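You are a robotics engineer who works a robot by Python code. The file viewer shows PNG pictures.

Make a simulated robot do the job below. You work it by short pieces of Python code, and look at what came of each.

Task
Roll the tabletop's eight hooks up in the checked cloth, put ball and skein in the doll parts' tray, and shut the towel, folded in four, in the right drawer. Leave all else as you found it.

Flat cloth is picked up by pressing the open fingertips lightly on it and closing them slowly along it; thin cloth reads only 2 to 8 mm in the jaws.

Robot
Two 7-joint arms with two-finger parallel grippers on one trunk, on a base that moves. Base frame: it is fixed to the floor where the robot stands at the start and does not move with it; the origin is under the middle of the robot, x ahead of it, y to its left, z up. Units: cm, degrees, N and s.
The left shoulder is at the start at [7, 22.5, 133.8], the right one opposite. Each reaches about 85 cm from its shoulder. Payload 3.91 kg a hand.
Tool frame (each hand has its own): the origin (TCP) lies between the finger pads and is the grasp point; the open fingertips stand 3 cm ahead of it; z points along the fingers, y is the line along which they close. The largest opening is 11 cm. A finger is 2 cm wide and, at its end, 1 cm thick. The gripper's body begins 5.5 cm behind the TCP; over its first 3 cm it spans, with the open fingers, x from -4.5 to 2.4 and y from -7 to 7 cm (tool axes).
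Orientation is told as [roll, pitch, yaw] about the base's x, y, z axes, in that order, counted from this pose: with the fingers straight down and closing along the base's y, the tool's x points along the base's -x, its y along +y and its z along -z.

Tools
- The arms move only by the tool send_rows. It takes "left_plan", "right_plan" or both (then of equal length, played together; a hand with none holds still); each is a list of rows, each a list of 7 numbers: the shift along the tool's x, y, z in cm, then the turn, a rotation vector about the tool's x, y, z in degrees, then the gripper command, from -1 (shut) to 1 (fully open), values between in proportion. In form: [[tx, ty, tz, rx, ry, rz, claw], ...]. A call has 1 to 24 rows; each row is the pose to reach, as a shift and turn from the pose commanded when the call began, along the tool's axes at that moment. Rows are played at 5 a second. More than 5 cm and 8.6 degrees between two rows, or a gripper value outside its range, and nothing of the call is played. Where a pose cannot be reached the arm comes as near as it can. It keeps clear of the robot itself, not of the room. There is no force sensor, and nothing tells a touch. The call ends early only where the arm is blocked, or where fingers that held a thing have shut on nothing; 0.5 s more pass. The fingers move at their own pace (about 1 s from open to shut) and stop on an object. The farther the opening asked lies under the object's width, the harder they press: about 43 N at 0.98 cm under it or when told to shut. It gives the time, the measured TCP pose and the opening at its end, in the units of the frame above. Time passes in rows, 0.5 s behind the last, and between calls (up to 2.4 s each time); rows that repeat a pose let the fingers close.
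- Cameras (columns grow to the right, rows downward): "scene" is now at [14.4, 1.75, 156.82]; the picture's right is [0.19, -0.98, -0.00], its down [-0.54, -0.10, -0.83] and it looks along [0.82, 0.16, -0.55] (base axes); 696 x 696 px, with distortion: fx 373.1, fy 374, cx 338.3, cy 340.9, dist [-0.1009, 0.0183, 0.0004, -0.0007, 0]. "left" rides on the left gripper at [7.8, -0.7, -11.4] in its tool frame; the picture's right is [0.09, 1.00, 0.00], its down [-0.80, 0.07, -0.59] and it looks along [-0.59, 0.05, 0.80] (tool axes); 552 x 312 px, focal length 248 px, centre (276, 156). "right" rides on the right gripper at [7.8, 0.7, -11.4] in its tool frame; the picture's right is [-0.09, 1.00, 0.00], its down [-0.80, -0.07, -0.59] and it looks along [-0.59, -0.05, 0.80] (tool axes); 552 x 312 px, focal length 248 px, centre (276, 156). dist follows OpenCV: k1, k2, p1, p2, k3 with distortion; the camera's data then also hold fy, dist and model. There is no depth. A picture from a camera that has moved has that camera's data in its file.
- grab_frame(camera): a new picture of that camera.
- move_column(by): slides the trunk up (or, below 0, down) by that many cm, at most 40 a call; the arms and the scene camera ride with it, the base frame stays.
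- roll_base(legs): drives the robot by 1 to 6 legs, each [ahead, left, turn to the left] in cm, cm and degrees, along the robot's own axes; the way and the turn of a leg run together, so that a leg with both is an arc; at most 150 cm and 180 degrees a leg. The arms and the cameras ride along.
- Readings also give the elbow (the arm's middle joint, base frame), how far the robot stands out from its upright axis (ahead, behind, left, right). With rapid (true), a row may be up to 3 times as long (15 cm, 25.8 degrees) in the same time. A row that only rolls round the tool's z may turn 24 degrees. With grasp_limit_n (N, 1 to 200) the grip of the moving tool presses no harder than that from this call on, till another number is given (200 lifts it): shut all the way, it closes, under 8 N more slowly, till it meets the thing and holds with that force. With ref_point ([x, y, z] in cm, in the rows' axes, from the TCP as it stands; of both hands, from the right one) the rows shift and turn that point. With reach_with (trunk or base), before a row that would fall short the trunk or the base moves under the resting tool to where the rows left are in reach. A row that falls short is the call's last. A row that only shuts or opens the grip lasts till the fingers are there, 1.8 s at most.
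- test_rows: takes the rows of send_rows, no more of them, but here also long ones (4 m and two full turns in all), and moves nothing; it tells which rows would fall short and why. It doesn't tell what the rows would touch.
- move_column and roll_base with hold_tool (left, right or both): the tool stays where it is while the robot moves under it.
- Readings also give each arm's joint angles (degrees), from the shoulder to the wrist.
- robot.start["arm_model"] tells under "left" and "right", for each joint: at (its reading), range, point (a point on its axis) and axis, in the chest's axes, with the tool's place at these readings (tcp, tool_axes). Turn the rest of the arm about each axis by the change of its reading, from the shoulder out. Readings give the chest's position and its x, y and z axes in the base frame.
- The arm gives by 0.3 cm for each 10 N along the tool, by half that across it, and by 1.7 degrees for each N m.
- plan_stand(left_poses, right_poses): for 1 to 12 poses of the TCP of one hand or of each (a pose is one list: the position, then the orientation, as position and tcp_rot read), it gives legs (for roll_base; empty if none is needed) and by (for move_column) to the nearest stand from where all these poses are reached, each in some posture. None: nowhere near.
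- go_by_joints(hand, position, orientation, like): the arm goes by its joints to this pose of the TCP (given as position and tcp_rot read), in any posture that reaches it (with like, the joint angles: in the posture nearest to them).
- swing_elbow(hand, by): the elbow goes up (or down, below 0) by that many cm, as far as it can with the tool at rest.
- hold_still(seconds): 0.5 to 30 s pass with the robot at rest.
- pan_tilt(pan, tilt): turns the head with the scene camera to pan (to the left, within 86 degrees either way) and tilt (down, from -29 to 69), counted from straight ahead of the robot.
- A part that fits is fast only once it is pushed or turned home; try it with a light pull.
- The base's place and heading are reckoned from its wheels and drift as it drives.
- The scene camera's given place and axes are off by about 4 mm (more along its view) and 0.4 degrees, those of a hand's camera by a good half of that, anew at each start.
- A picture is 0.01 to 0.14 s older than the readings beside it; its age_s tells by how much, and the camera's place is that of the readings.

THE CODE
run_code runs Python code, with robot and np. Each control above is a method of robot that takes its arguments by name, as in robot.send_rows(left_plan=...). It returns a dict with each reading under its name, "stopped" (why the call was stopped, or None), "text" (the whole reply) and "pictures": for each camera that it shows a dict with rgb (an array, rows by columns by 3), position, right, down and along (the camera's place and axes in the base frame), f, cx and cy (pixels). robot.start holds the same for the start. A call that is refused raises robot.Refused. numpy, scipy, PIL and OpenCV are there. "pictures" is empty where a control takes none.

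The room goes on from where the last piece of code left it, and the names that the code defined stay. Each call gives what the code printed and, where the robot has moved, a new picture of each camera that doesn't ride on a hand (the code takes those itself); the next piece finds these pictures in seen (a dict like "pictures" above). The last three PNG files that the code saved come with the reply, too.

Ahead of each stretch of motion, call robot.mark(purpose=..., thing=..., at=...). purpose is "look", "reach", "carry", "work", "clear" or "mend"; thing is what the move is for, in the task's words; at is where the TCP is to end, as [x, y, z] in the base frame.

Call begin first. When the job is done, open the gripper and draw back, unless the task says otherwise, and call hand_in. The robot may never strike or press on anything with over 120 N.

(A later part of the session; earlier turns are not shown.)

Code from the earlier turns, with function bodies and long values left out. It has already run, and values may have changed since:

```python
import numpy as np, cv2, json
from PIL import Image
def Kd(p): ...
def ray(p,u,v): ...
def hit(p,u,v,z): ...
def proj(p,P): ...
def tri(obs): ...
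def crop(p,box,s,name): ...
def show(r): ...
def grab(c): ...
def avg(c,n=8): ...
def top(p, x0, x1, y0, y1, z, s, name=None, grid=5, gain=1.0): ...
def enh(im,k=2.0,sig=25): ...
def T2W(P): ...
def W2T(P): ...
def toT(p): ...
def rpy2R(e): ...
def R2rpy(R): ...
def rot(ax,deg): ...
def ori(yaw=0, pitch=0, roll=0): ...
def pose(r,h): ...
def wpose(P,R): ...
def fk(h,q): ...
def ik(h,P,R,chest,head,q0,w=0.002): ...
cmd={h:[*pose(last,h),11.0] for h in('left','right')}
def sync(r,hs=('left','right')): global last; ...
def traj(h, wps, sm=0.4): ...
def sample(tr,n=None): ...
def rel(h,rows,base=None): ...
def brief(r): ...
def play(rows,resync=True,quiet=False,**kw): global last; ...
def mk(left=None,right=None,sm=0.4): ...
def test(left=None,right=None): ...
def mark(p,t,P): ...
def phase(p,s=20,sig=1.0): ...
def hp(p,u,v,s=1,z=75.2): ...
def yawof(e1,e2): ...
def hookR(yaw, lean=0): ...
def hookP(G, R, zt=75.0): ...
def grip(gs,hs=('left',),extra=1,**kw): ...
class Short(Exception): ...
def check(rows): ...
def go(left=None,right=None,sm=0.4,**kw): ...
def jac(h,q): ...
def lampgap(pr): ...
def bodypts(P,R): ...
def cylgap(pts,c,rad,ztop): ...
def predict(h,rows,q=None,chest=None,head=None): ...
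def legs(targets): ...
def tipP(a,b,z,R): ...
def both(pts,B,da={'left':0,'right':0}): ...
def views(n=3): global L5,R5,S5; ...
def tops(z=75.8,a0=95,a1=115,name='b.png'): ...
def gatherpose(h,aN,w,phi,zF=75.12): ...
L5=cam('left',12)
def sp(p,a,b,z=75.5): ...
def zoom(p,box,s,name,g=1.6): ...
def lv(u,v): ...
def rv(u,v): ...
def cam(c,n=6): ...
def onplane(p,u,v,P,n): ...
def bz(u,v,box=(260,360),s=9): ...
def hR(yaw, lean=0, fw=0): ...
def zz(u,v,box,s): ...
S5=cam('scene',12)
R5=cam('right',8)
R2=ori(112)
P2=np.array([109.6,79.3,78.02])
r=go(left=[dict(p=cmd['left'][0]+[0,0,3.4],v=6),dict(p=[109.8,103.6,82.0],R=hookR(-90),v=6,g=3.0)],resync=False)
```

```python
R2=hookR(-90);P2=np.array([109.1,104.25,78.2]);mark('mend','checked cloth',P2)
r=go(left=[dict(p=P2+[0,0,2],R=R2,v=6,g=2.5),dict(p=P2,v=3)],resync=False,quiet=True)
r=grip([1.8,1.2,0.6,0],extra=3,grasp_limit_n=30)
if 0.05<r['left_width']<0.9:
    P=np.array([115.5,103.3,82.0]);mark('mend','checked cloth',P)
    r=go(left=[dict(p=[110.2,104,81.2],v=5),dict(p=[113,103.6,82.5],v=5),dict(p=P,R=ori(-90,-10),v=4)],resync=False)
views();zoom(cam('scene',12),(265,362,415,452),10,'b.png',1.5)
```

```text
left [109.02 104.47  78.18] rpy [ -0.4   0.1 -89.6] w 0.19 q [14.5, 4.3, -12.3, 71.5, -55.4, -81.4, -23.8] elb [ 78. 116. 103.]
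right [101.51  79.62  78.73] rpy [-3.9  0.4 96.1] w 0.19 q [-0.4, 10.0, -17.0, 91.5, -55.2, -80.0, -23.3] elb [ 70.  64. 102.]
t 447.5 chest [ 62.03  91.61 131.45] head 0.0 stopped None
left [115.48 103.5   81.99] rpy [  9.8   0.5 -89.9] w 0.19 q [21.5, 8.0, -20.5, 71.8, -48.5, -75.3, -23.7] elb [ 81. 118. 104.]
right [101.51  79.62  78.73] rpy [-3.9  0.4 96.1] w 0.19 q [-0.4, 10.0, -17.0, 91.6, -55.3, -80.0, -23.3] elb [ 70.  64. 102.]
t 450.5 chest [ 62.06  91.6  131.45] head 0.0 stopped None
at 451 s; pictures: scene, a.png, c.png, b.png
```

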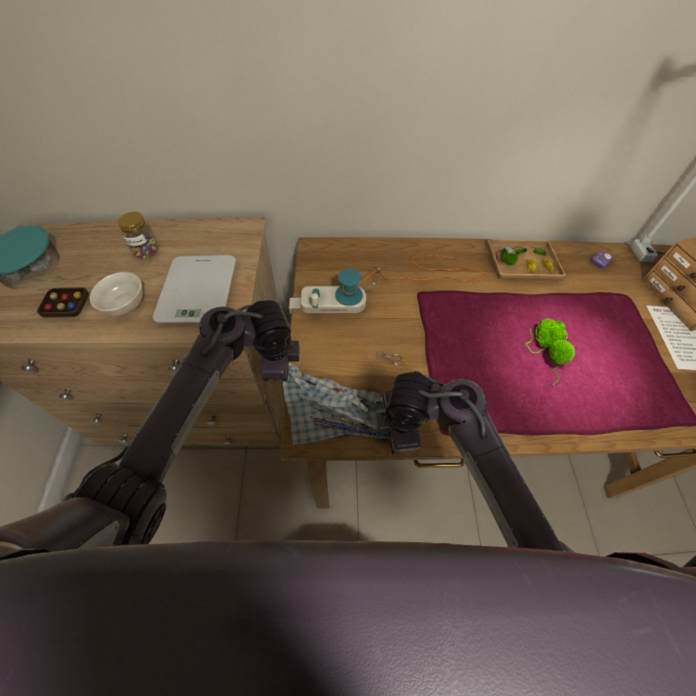

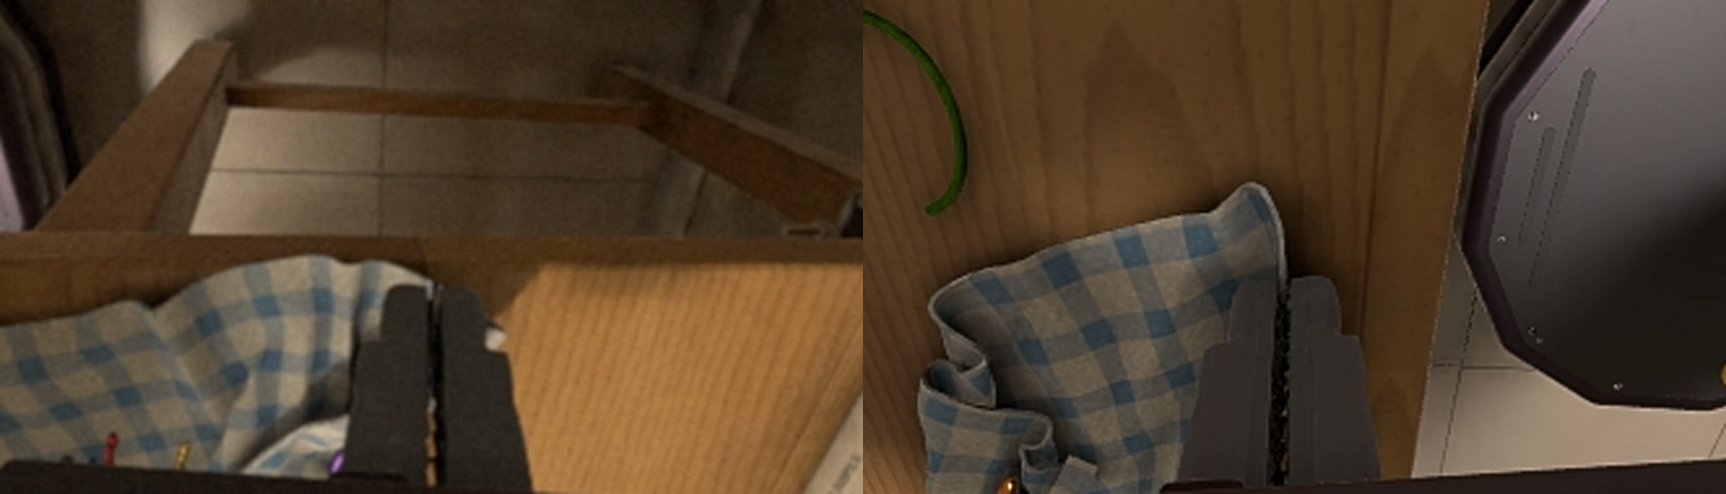

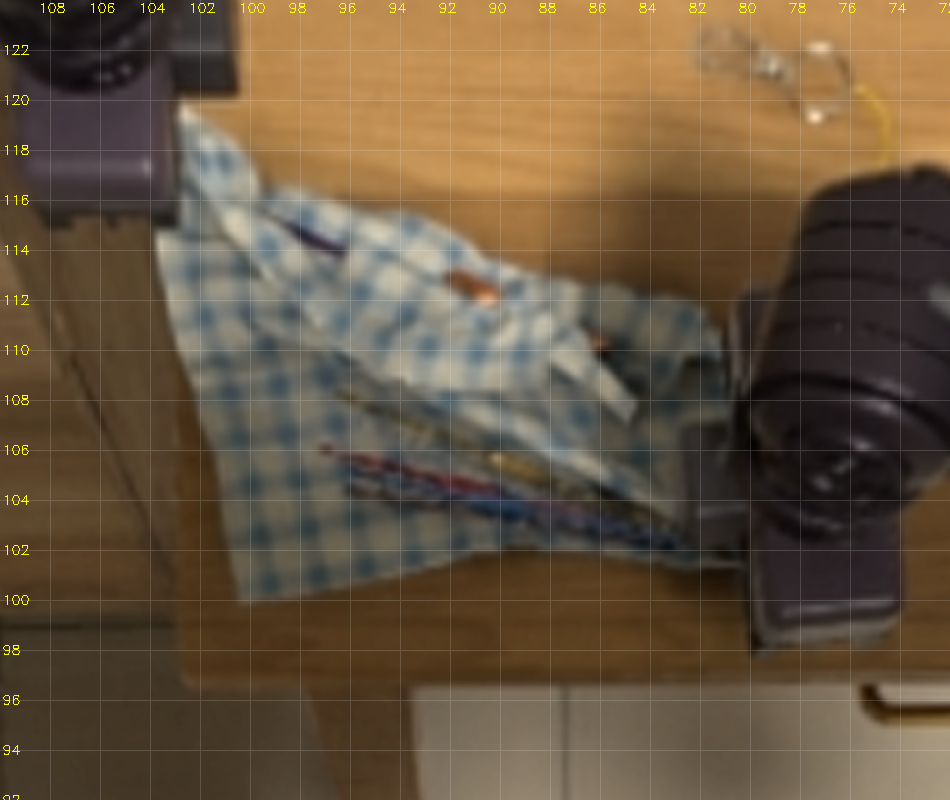

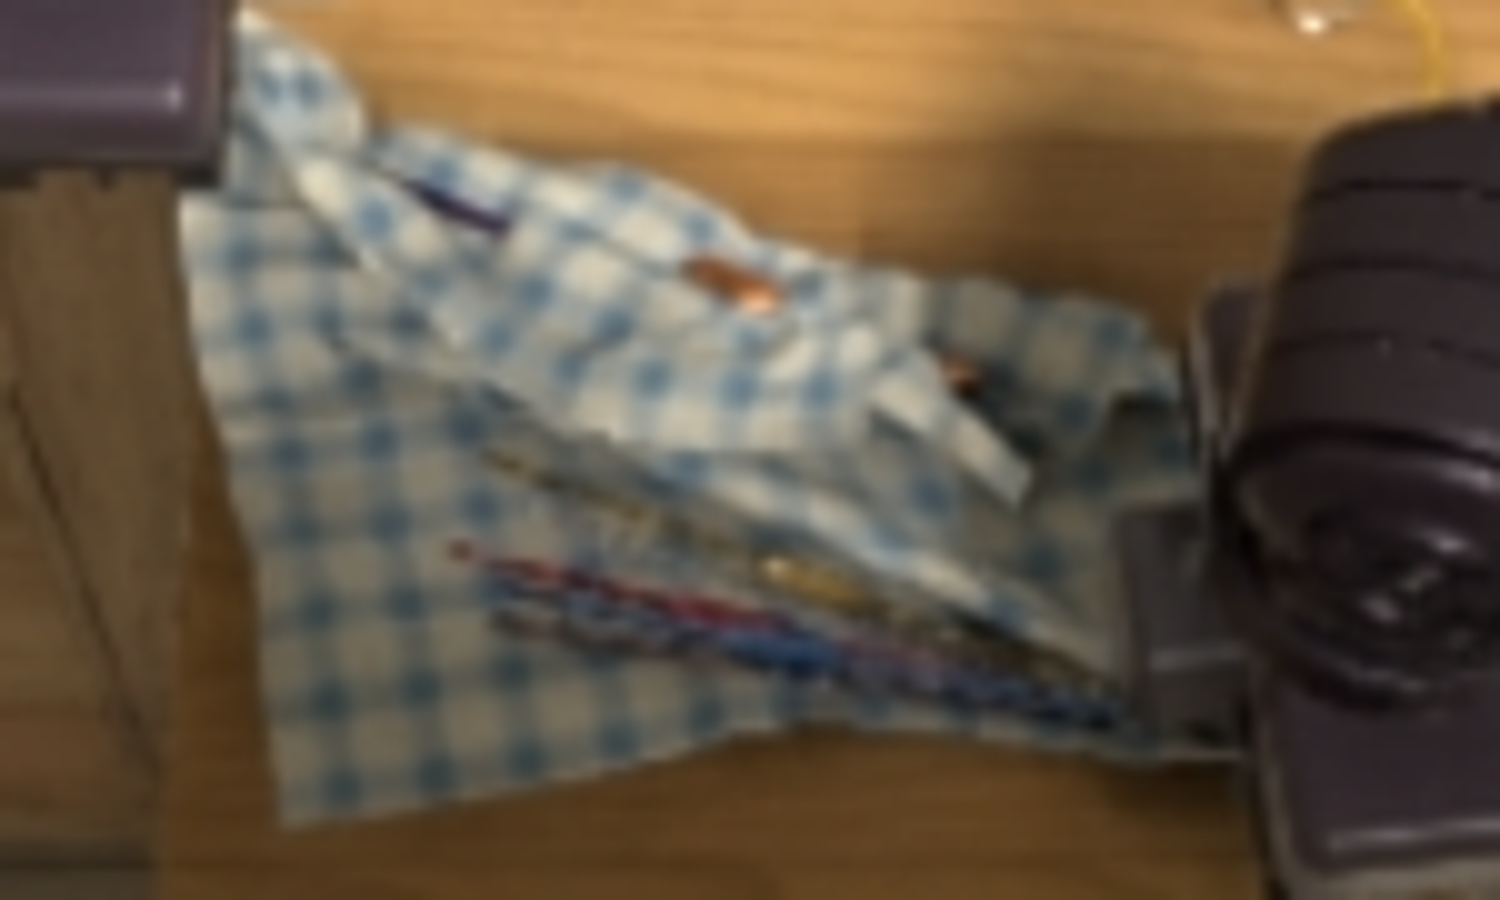

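```python
mark('mend','checked cloth',[121,102.5,82])
r=go(left=[dict(p=[120,102.7,82.0],R=ori(-90,-18),v=4)],resync=False)
print('dev',[ (pose(r,h)[0]-cmd[h][0]).round(2) for h in('left','right')])
views();zoom(cam('scene',12),(265,345,415,452),9,'b.png',1.5)
```

```text
left [119.99 102.96  81.95] rpy [ 17.6   0.5 -89.8] w 0.15 q [27.4, 11.8, -31.4, 67.3, -36.7, -65.2, -25.8] elb [ 84. 119. 106.]
right [101.51  79.62  78.73] rpy [-3.9  0.4 96.1] w 0.19 q [-0.4, 10.0, -17.0, 91.6, -55.3, -80.0, -23.3] elb [ 70.  64. 102.]
t 452.4 chest [ 62.08  91.6  131.45] head 0.0 stopped None
dev [array([-0.01,  0.26, -0.05]), array([0.01, 0.02, 0.03])]
at 453 s; pictures: scene, a.png, c.png, b.png
```

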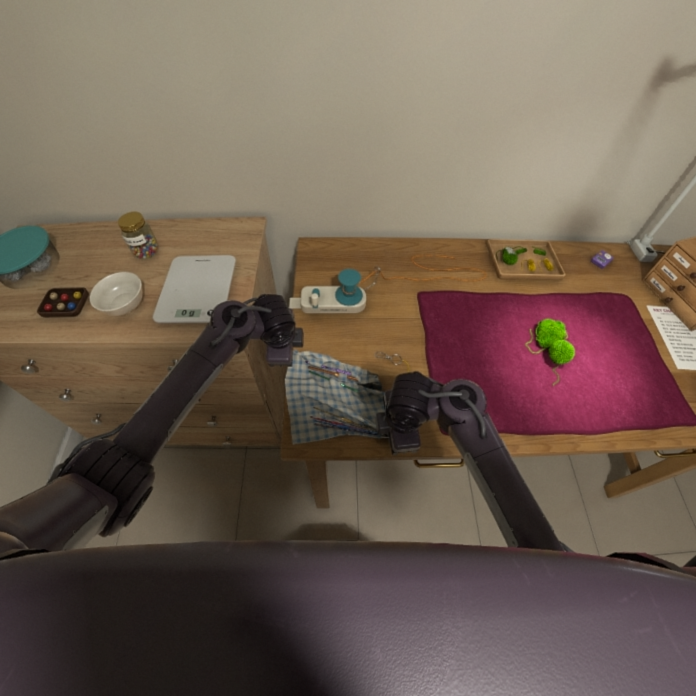

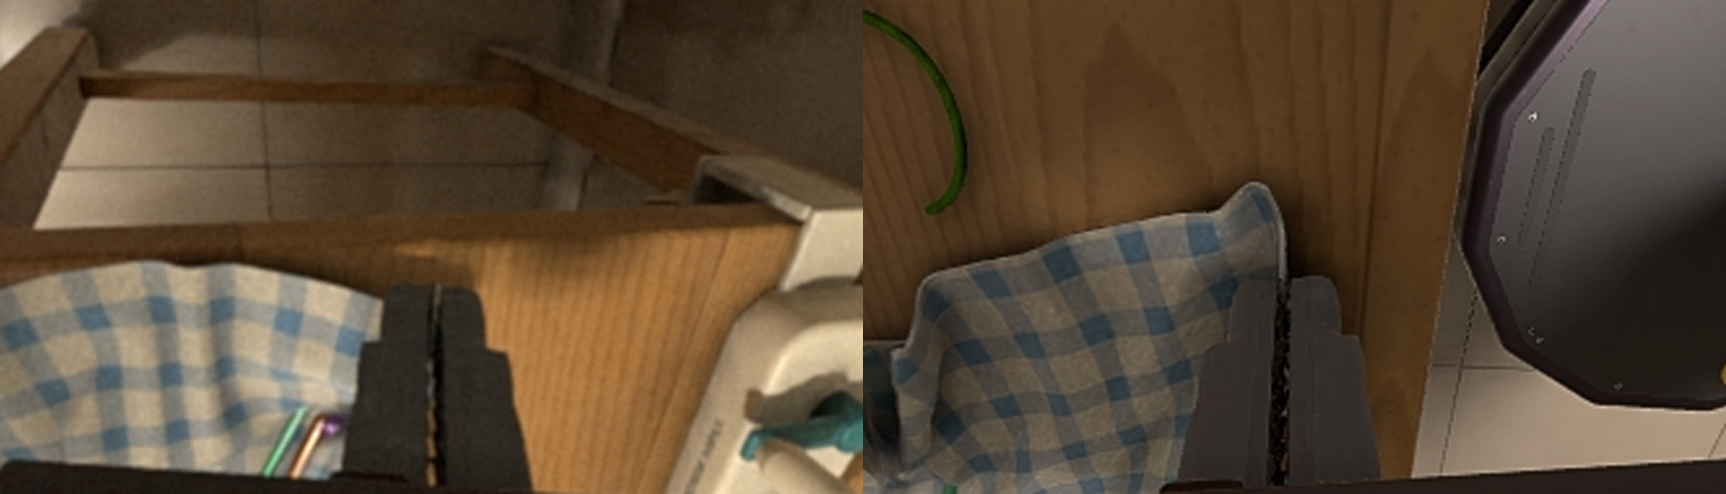

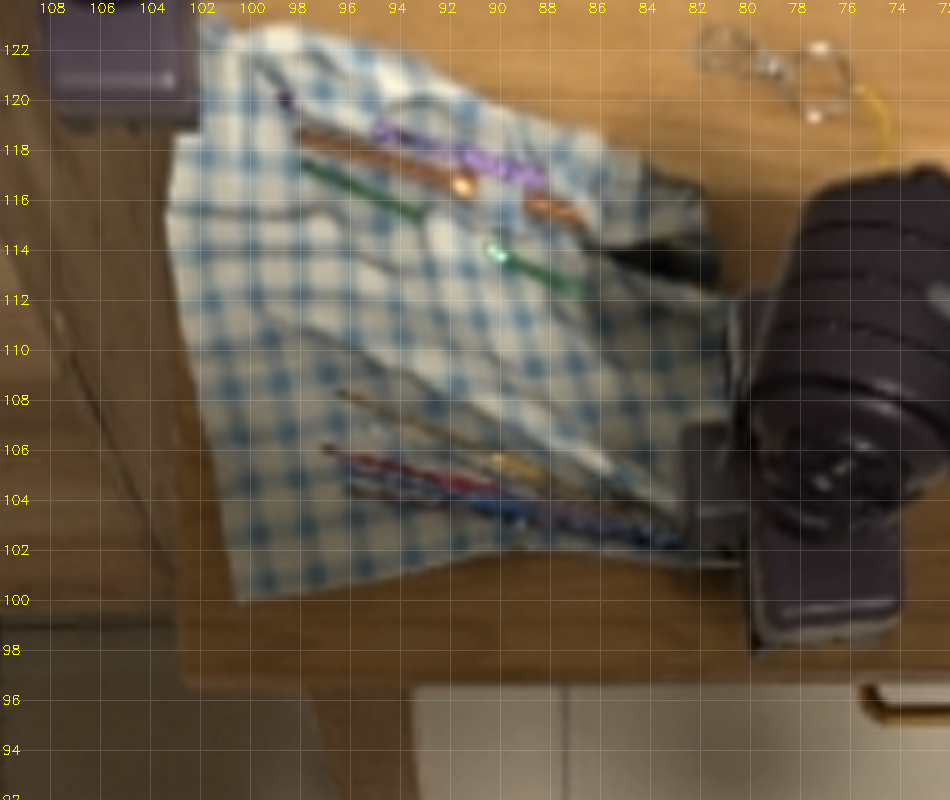

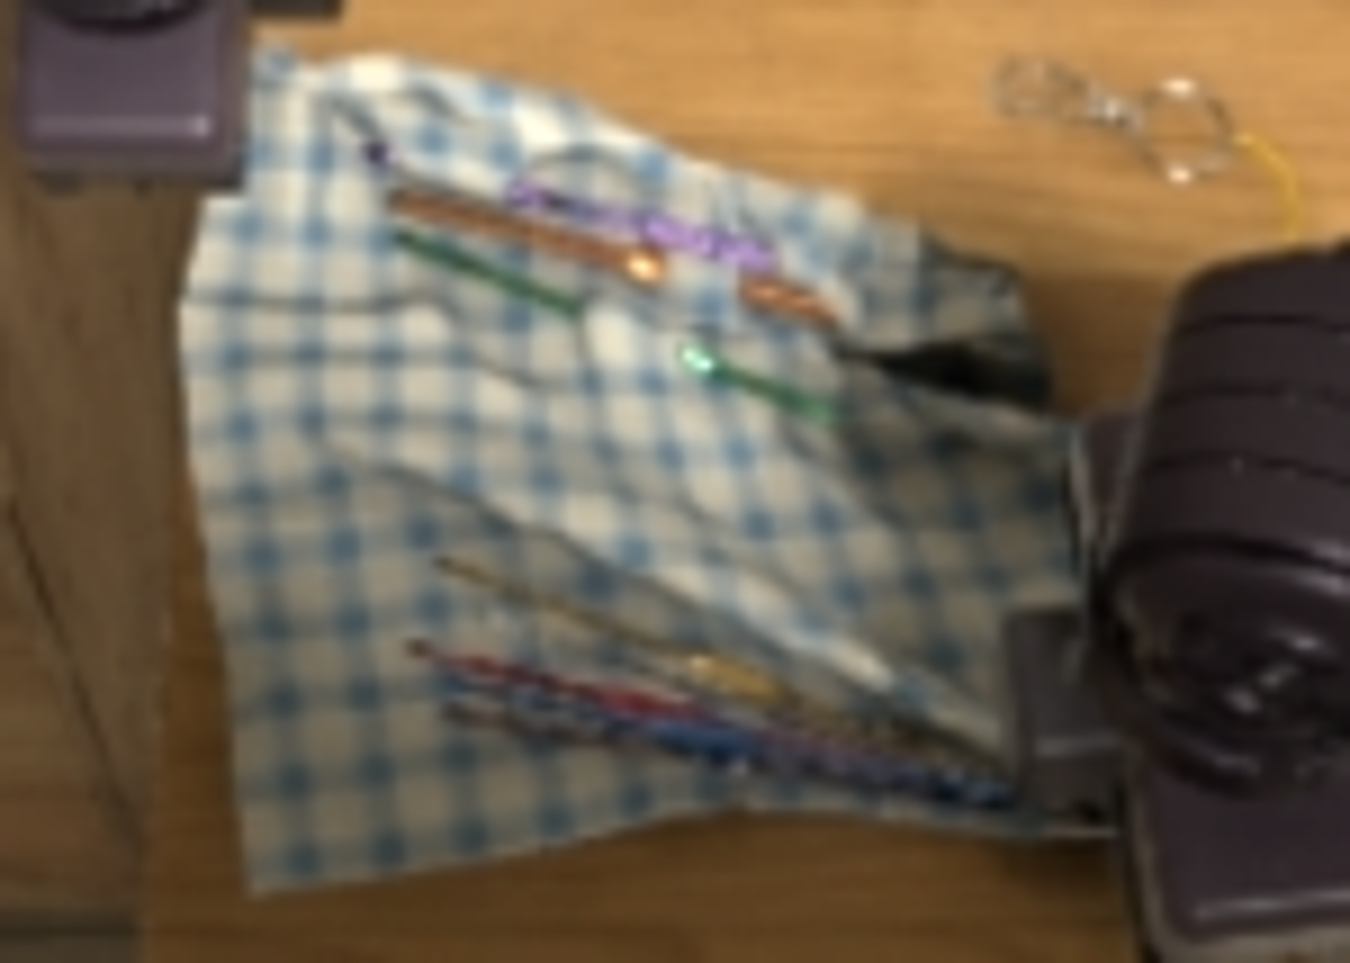

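```python
RL=ori(-90,-12);PL=tipP(122.0,102.2,75.45,RL)
RR=ori(92,-4);PR=tipP(101.2,79.0,75.3,RR)
mark('mend','checked cloth',PL)
r=go(left=[dict(p=PL,R=RL,v=4)],right=[dict(p=PR,R=RR,v=2)],resync=False)
mark('reach','green hook',[112.8,87,82])
r=grip([1.0,1.8],hs=('right',),extra=2,quiet=True)
r=go(right=[dict(p=PR+[0,0,3.5],v=7),dict(p=[112.5,86.8,82.0],R=ori(68),v=12,g=1.8)],resync=False)
views();Image.fromarray(np.hstack([top(S5,98,126,76,104,75.6,28,grid=2,gain=1.4),top(R5,98,126,76,104,75.6,28,grid=2,gain=1.3)])).save('b.png')
```

```text
left [121.36 102.44  78.4 ] rpy [ 11.8   0.4 -89.8] w 0.15 q [34.4, 6.2, -31.5, 49.3, -35.5, -61.4, -30.1] elb [ 87. 116. 108.]
right [100.98  79.01  78.33] rpy [-4.  -0.2 92.2] w 0.19 q [-2.0, 10.9, -16.6, 92.6, -53.4, -78.9, -21.4] elb [ 70.  64. 102.]
t 454.9 chest [ 62.07  91.59 131.45] head 0.0 stopped None
left [121.34 102.47  78.38] rpy [ 11.8   0.4 -89.8] w 0.15 q [34.2, 6.3, -31.5, 49.7, -35.6, -61.5, -30.0] elb [ 87. 116. 108.]
right [112.48  86.87  82.06] rpy [ 0.1  0.  68. ] w 1.86 q [20.1, -5.0, -16.3, 68.1, -39.2, -88.2, -11.9] elb [ 81.  72. 104.]
t 458.8 chest [ 62.16  91.65 131.45] head 0.0 stopped None
at 459 s; pictures: scene, a.png, c.png, b.png
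```

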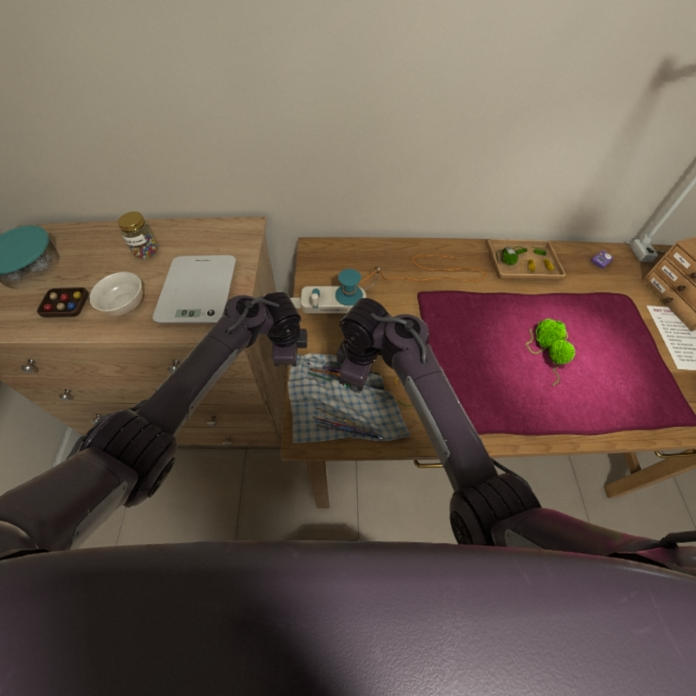

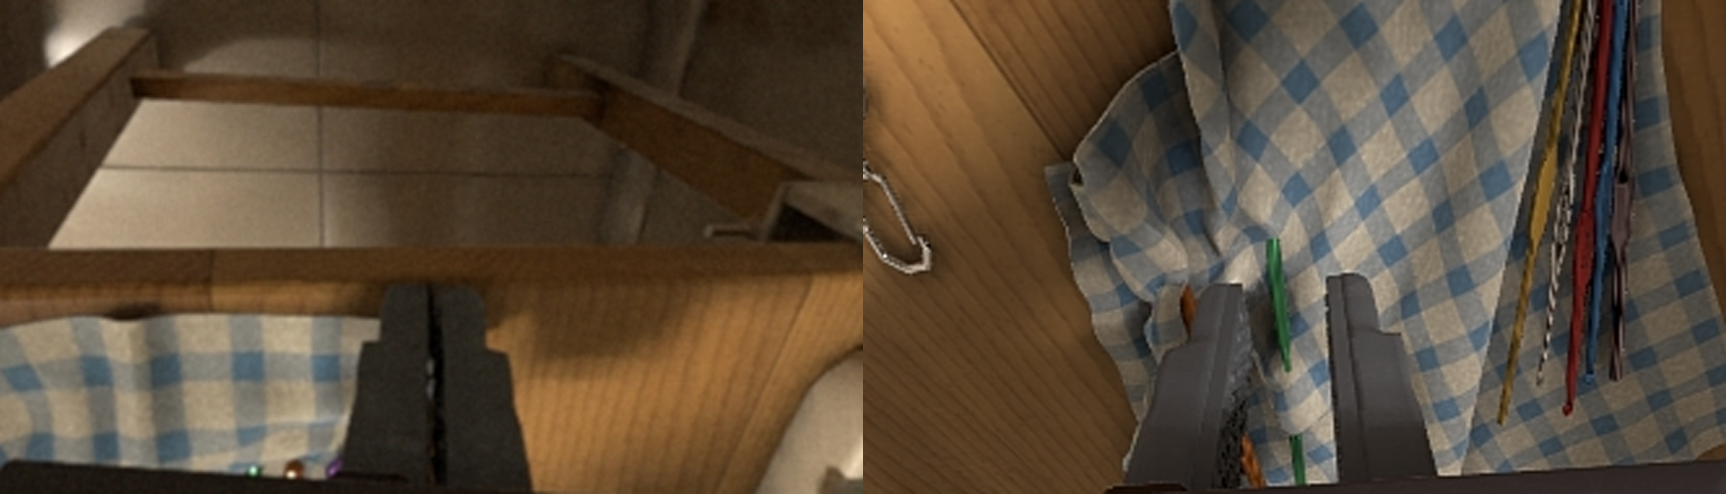

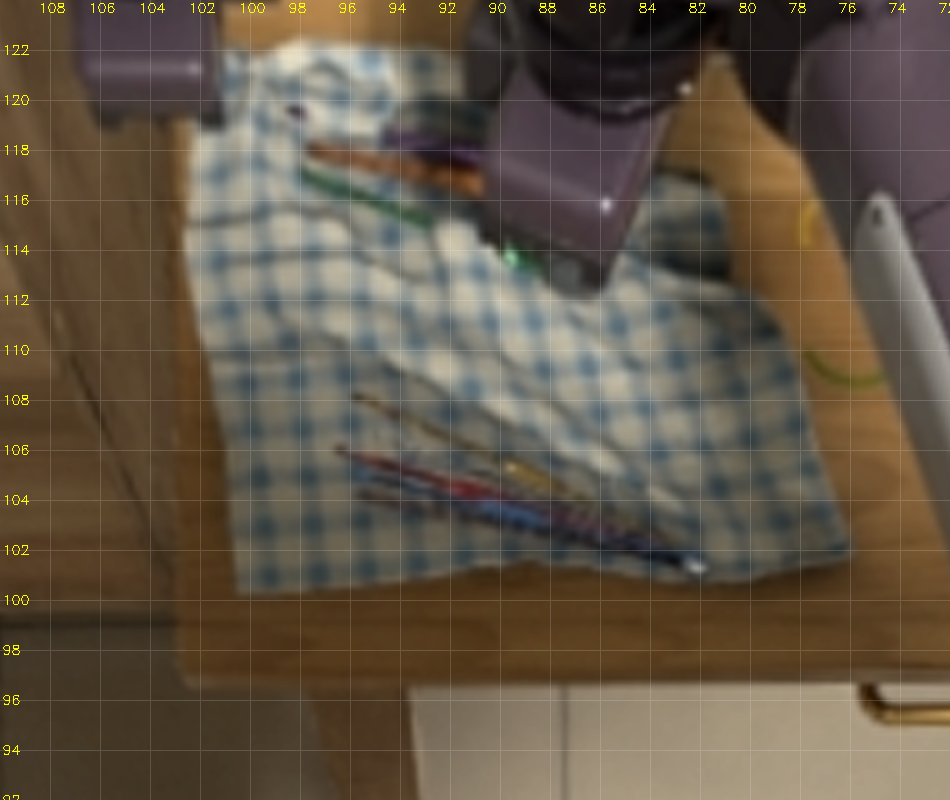

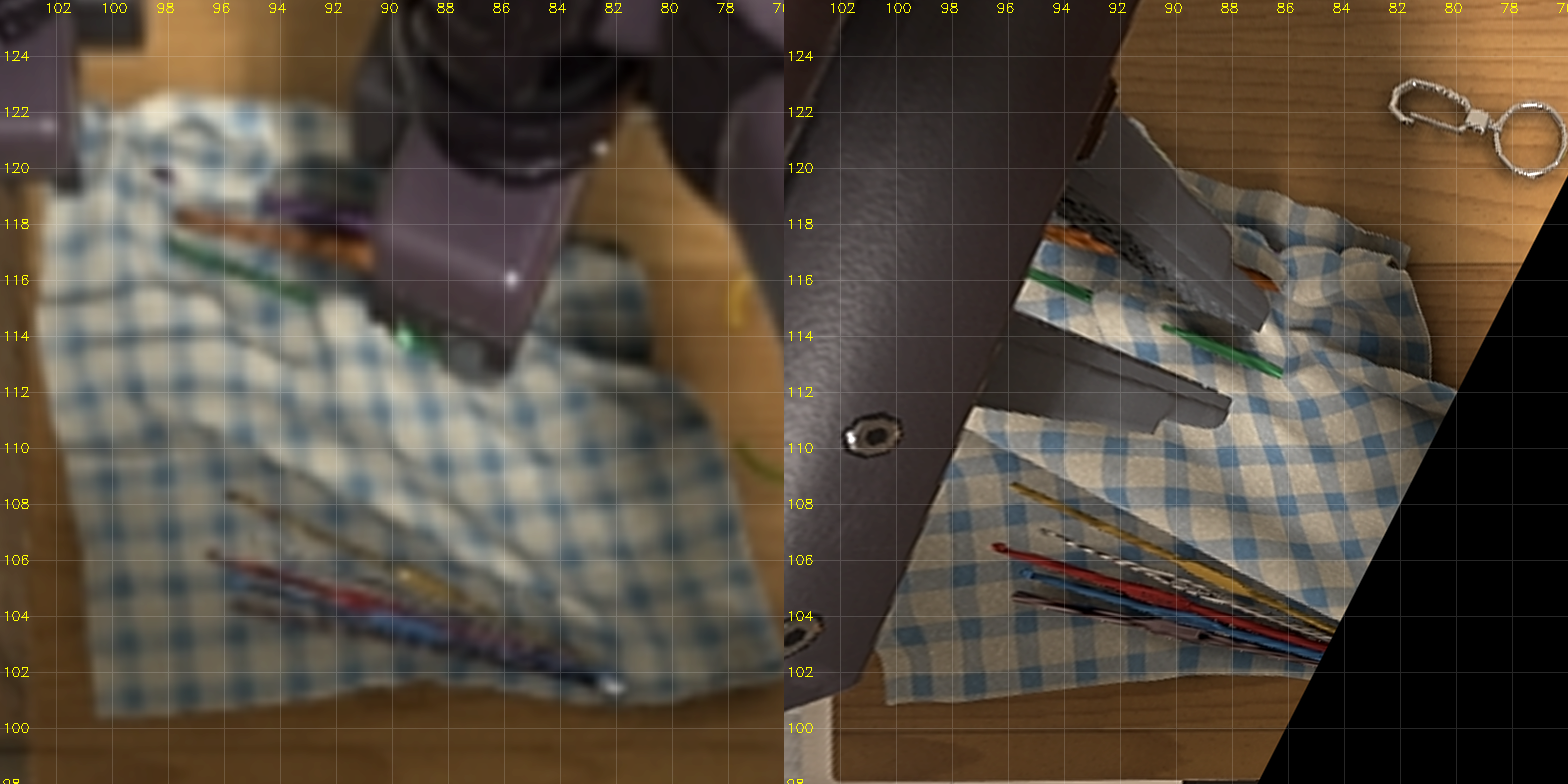

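```python
R2=ori(75);P2=np.array([113.5,82.0,78.1]);mark('mend','checked cloth',P2)
r=go(right=[dict(p=P2+[0,0,2.8],R=R2,v=8,g=3.4),dict(p=P2,v=4)],resync=False,quiet=True)
r=grip([2.6,1.8,1.0,0],hs=('right',),extra=3,grasp_limit_n=30)
R3=hookR(-112,0);P3=np.array([116.6,96.8,82.0]);mark('reach','green hook',P3)
r=grip([1.0,1.8],extra=2,quiet=True)
r=go(left=[dict(p=cmd['left'][0]+[0,0,3.2],v=7),dict(p=P3,R=R3,v=10,g=1.8)],resync=False)
views();Image.fromarray(np.hstack([top(S5,108,126,86,104,75.6,42,grid=1,gain=1.4),top(L5,108,126,86,104,75.6,42,grid=1,gain=1.3)])).save('b.png')
```

```text
left [121.33 102.46  78.39] rpy [ 11.8   0.4 -89.8] w 0.15 q [34.3, 6.3, -31.5, 49.6, -35.5, -61.4, -30.0] elb [ 87. 116. 108.]
right [113.55  82.08  78.29] rpy [ 0.1 -0.2 75.1] w 0.37 q [22.3, 0.6, -16.1, 61.1, -41.5, -79.8, -19.2] elb [ 82.  69. 104.]
t 464.0 chest [ 62.12  91.62 131.45] head 0.0 stopped None
left [116.58  97.05  81.96] rpy [  -0.2    0.2 -111.8] w 1.83 q [36.2, -1.9, -22.6, 48.3, -58.2, -76.6, -34.8] elb [ 88. 112. 108.]
right [113.55  82.07  78.29] rpy [ 0.1 -0.2 75.1] w 0.37 q [22.3, 0.6, -16.1, 61.2, -41.5, -79.8, -19.2] elb [ 82.  69. 104.]
t 468.1 chest [ 62.14  91.6  131.45] head 0.0 stopped None
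at 468 s; pictures: scene, a.png, c.png, b.png
```

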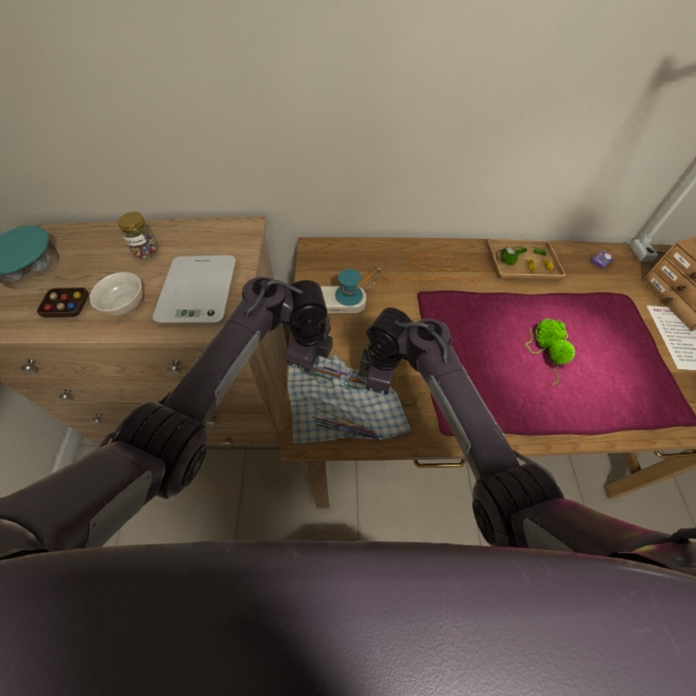

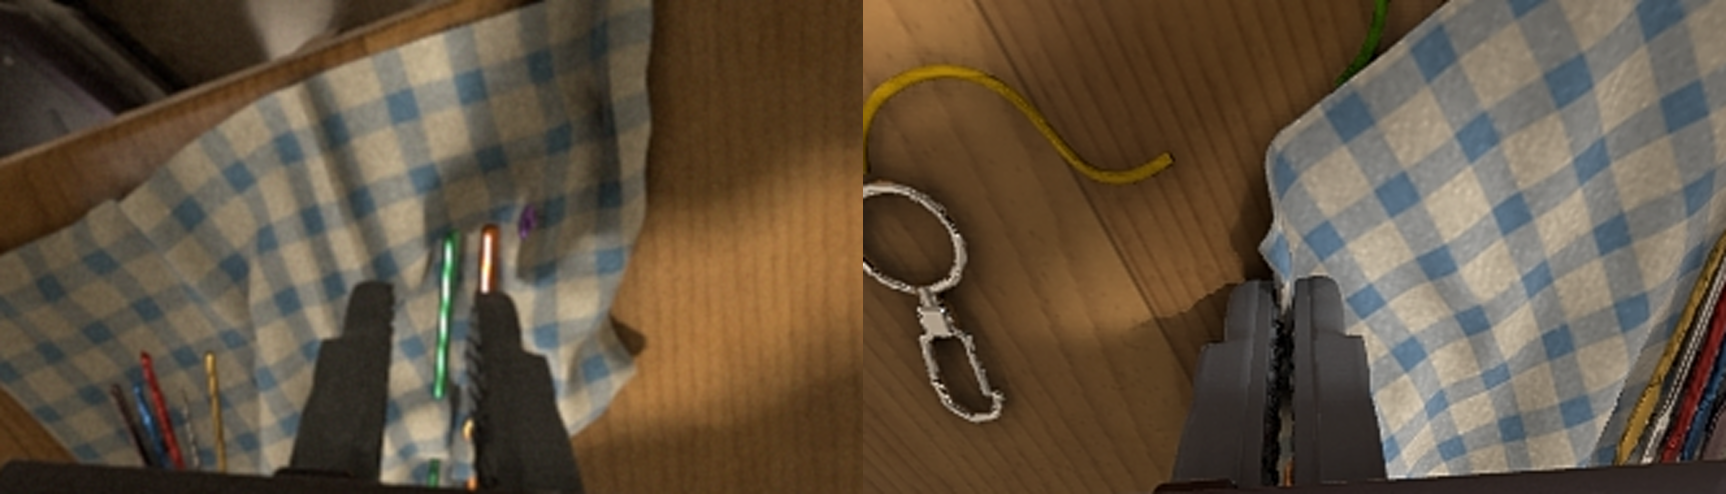

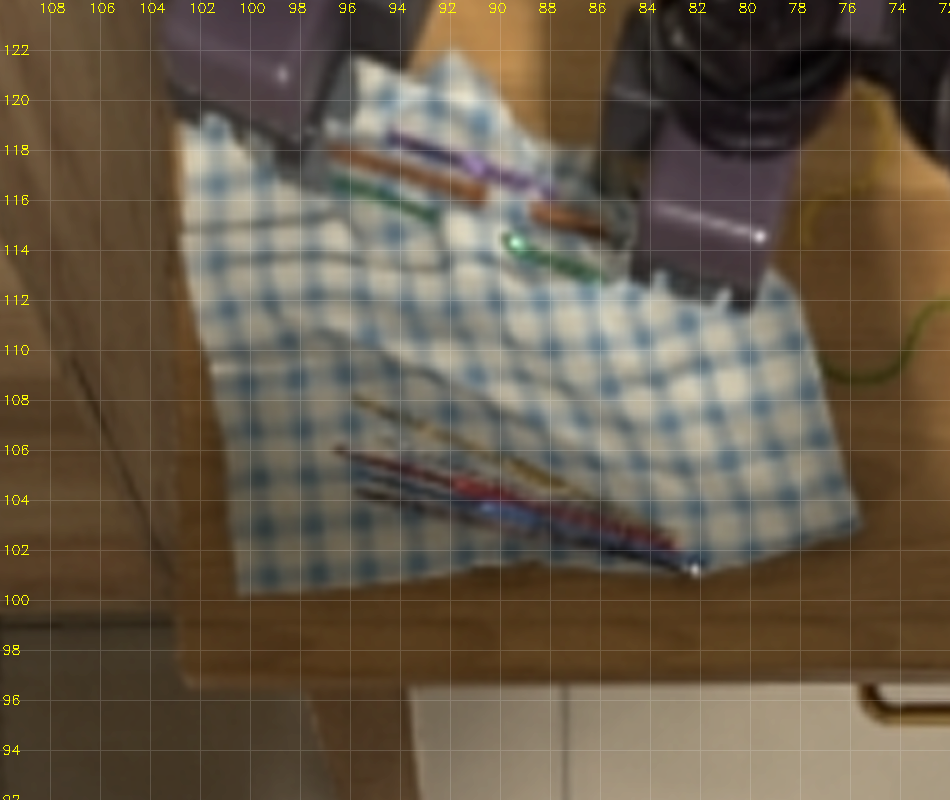

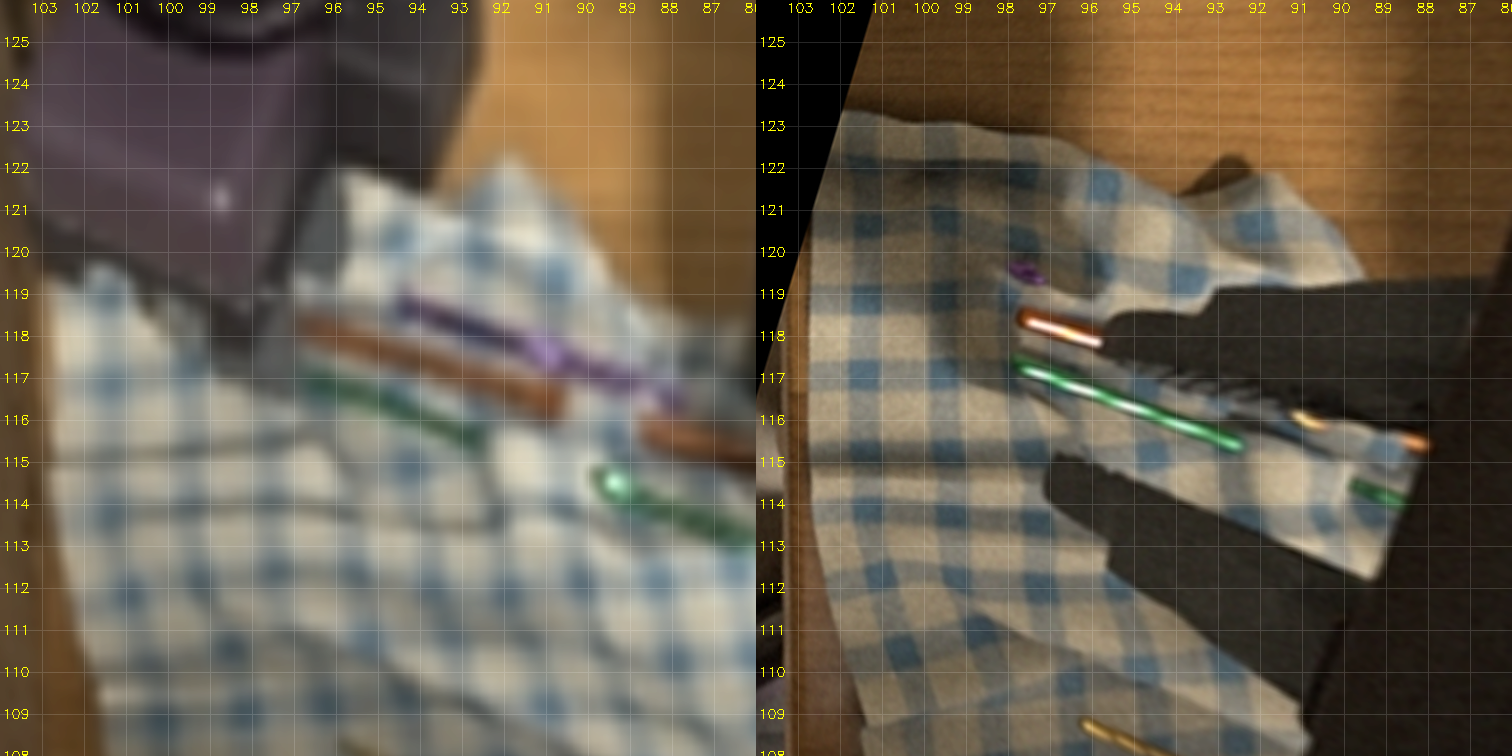

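```python
R3=hR(-109.5,0,6);P3=tipP(117.5,96.3,75.5,R3)
mark('mend','green hook',P3)
r=go(left=[dict(p=P3+[0,0,1.6],R=R3,v=5,g=0.3,T=.8),dict(p=P3,v=2.5)],resync=False)
r=grip([0.7,1.1,1.5,1.9,2.2],extra=2)
P4=P3+[-1.2,0.4,1.6]
r=go(left=[dict(p=P3+[0,0,1.4],v=4),dict(p=P4,R=hookR(-104),v=4,g=1.2)],resync=False)
views();Image.fromarray(np.hstack([top(S5,108,126,86,104,75.6,42,grid=1,gain=1.4),top(L5,108,126,86,104,75.6,42,grid=1,gain=1.3)])).save('b.png')
```

```text
left [117.2   96.61  78.63] rpy [   5.9    0.3 -109.3] w 0.19 q [34.5, 1.7, -32.5, 49.1, -46.4, -65.1, -36.9] elb [ 87. 114. 108.]
right [113.53  82.08  78.29] rpy [ 0.1 -0.2 75.1] w 0.34 q [22.4, 0.6, -16.1, 61.0, -41.5, -79.8, -19.2] elb [ 82.  69. 104.]
t 470.8 chest [ 62.07  91.6  131.45] head 0.0 stopped None
left [117.27  96.61  78.64] rpy [   5.7    0.4 -109.4] w 2.14 q [34.8, 1.5, -32.5, 48.5, -46.4, -65.2, -37.0] elb [ 87. 114. 108.]
right [113.52  82.08  78.3 ] rpy [ 0.1 -0.2 75.1] w 0.34 q [22.4, 0.6, -16.1, 61.0, -41.5, -79.7, -19.2] elb [ 82.  69. 104.]
t 474.2 chest [ 62.03  91.62 131.45] head 0.0 stopped None
left [115.94  96.99  80.06] rpy [   0.     0.3 -104.1] w 1.21 q [34.3, -1.4, -24.5, 48.4, -52.5, -74.7, -31.3] elb [ 87. 113. 108.]
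right [113.53  82.08  78.3 ] rpy [ 0.2 -0.2 75.1] w 0.34 q [22.3, 0.6, -16.0, 61.1, -41.6, -79.9, -19.2] elb [ 82.  69. 104.]
t 475.8 chest [ 62.11  91.59 131.45] head 0.0 stopped None
at 476 s; pictures: scene, a.png, c.png, b.png
```

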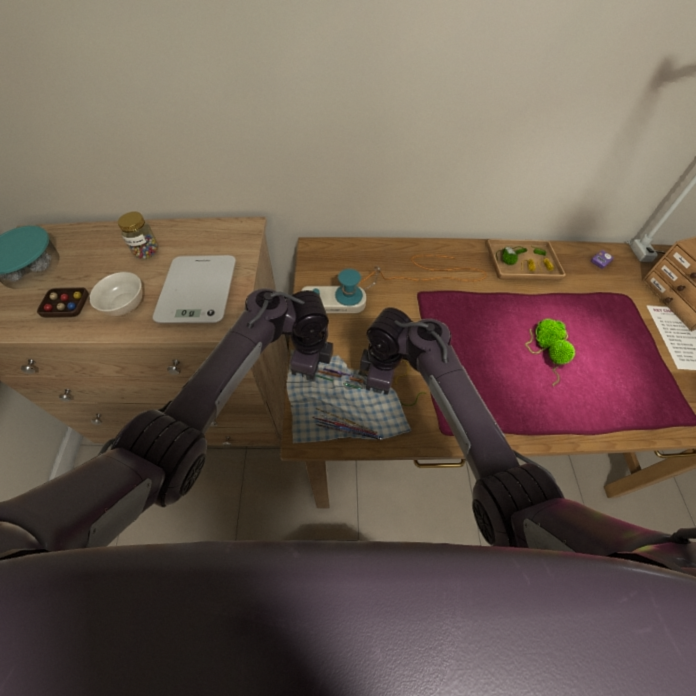

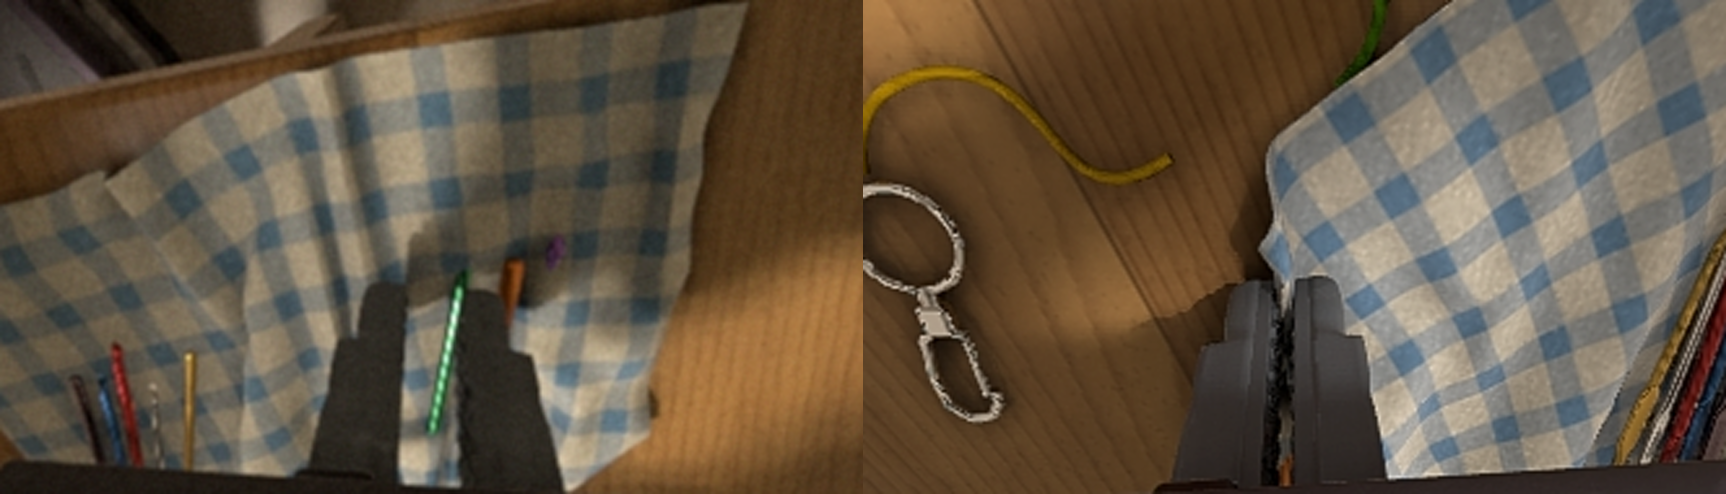

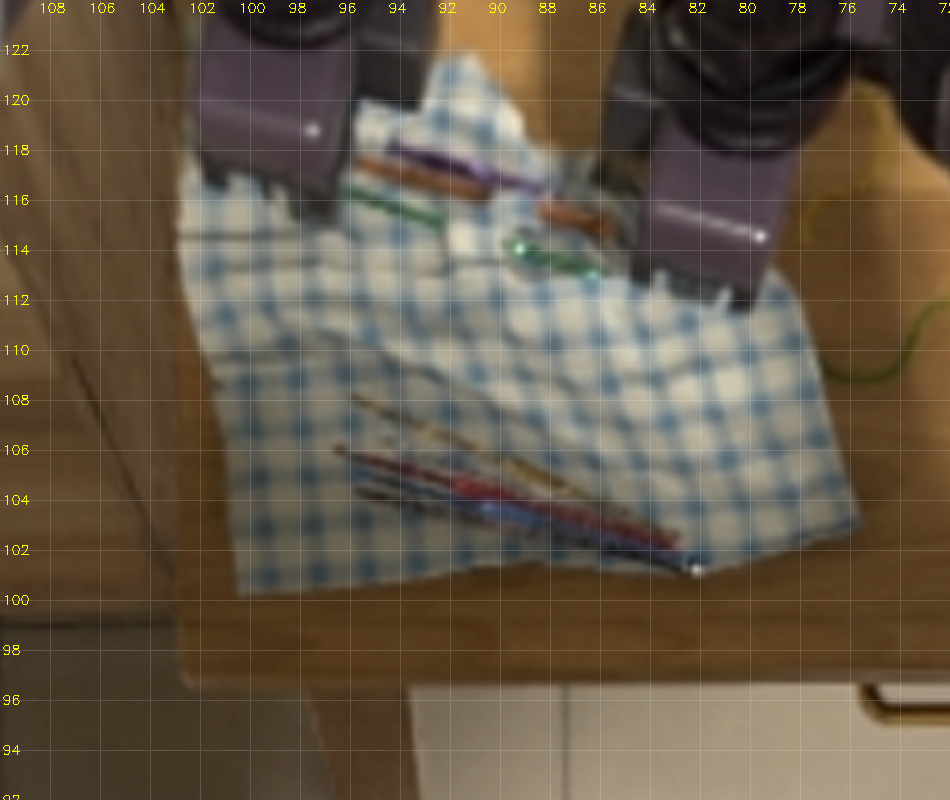

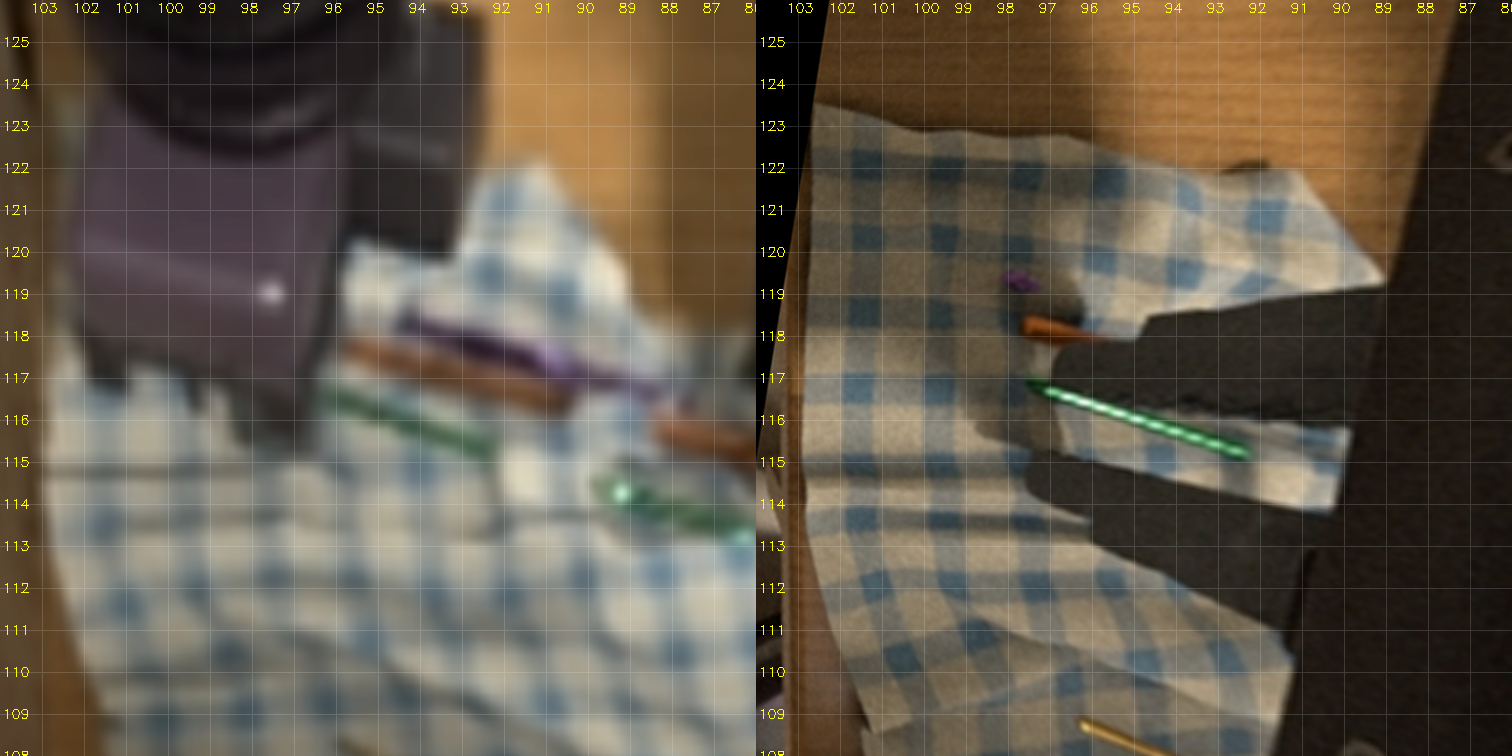

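```python
R3=hookR(-106.5,0);P3=np.array([116.42,96.55,78.1])
mark('reach','green hook',P3)
r=go(left=[dict(p=P3+[0,0,1.2],R=R3,v=4,g=1.2),dict(p=P3,v=1.2)],resync=False)
L5=cam('left',6);zoom(L5,(236,70,336,170),9,'a.png',1.8)
```

```text
left [116.58  96.71  78.63] rpy [   0.4    0.2 -106.2] w 1.21 q [36.9, -1.6, -28.3, 42.6, -48.3, -69.7, -35.5] elb [ 88. 112. 109.]
right [113.46  82.08  78.29] rpy [ 0.1 -0.2 75.1] w 0.34 q [22.5, 0.6, -16.2, 60.8, -41.4, -79.7, -19.2] elb [ 82.  69. 104.]
t 477.8 chest [ 61.94  91.61 131.47] head 0.0 stopped None
at 478 s; pictures: scene, a.png
```

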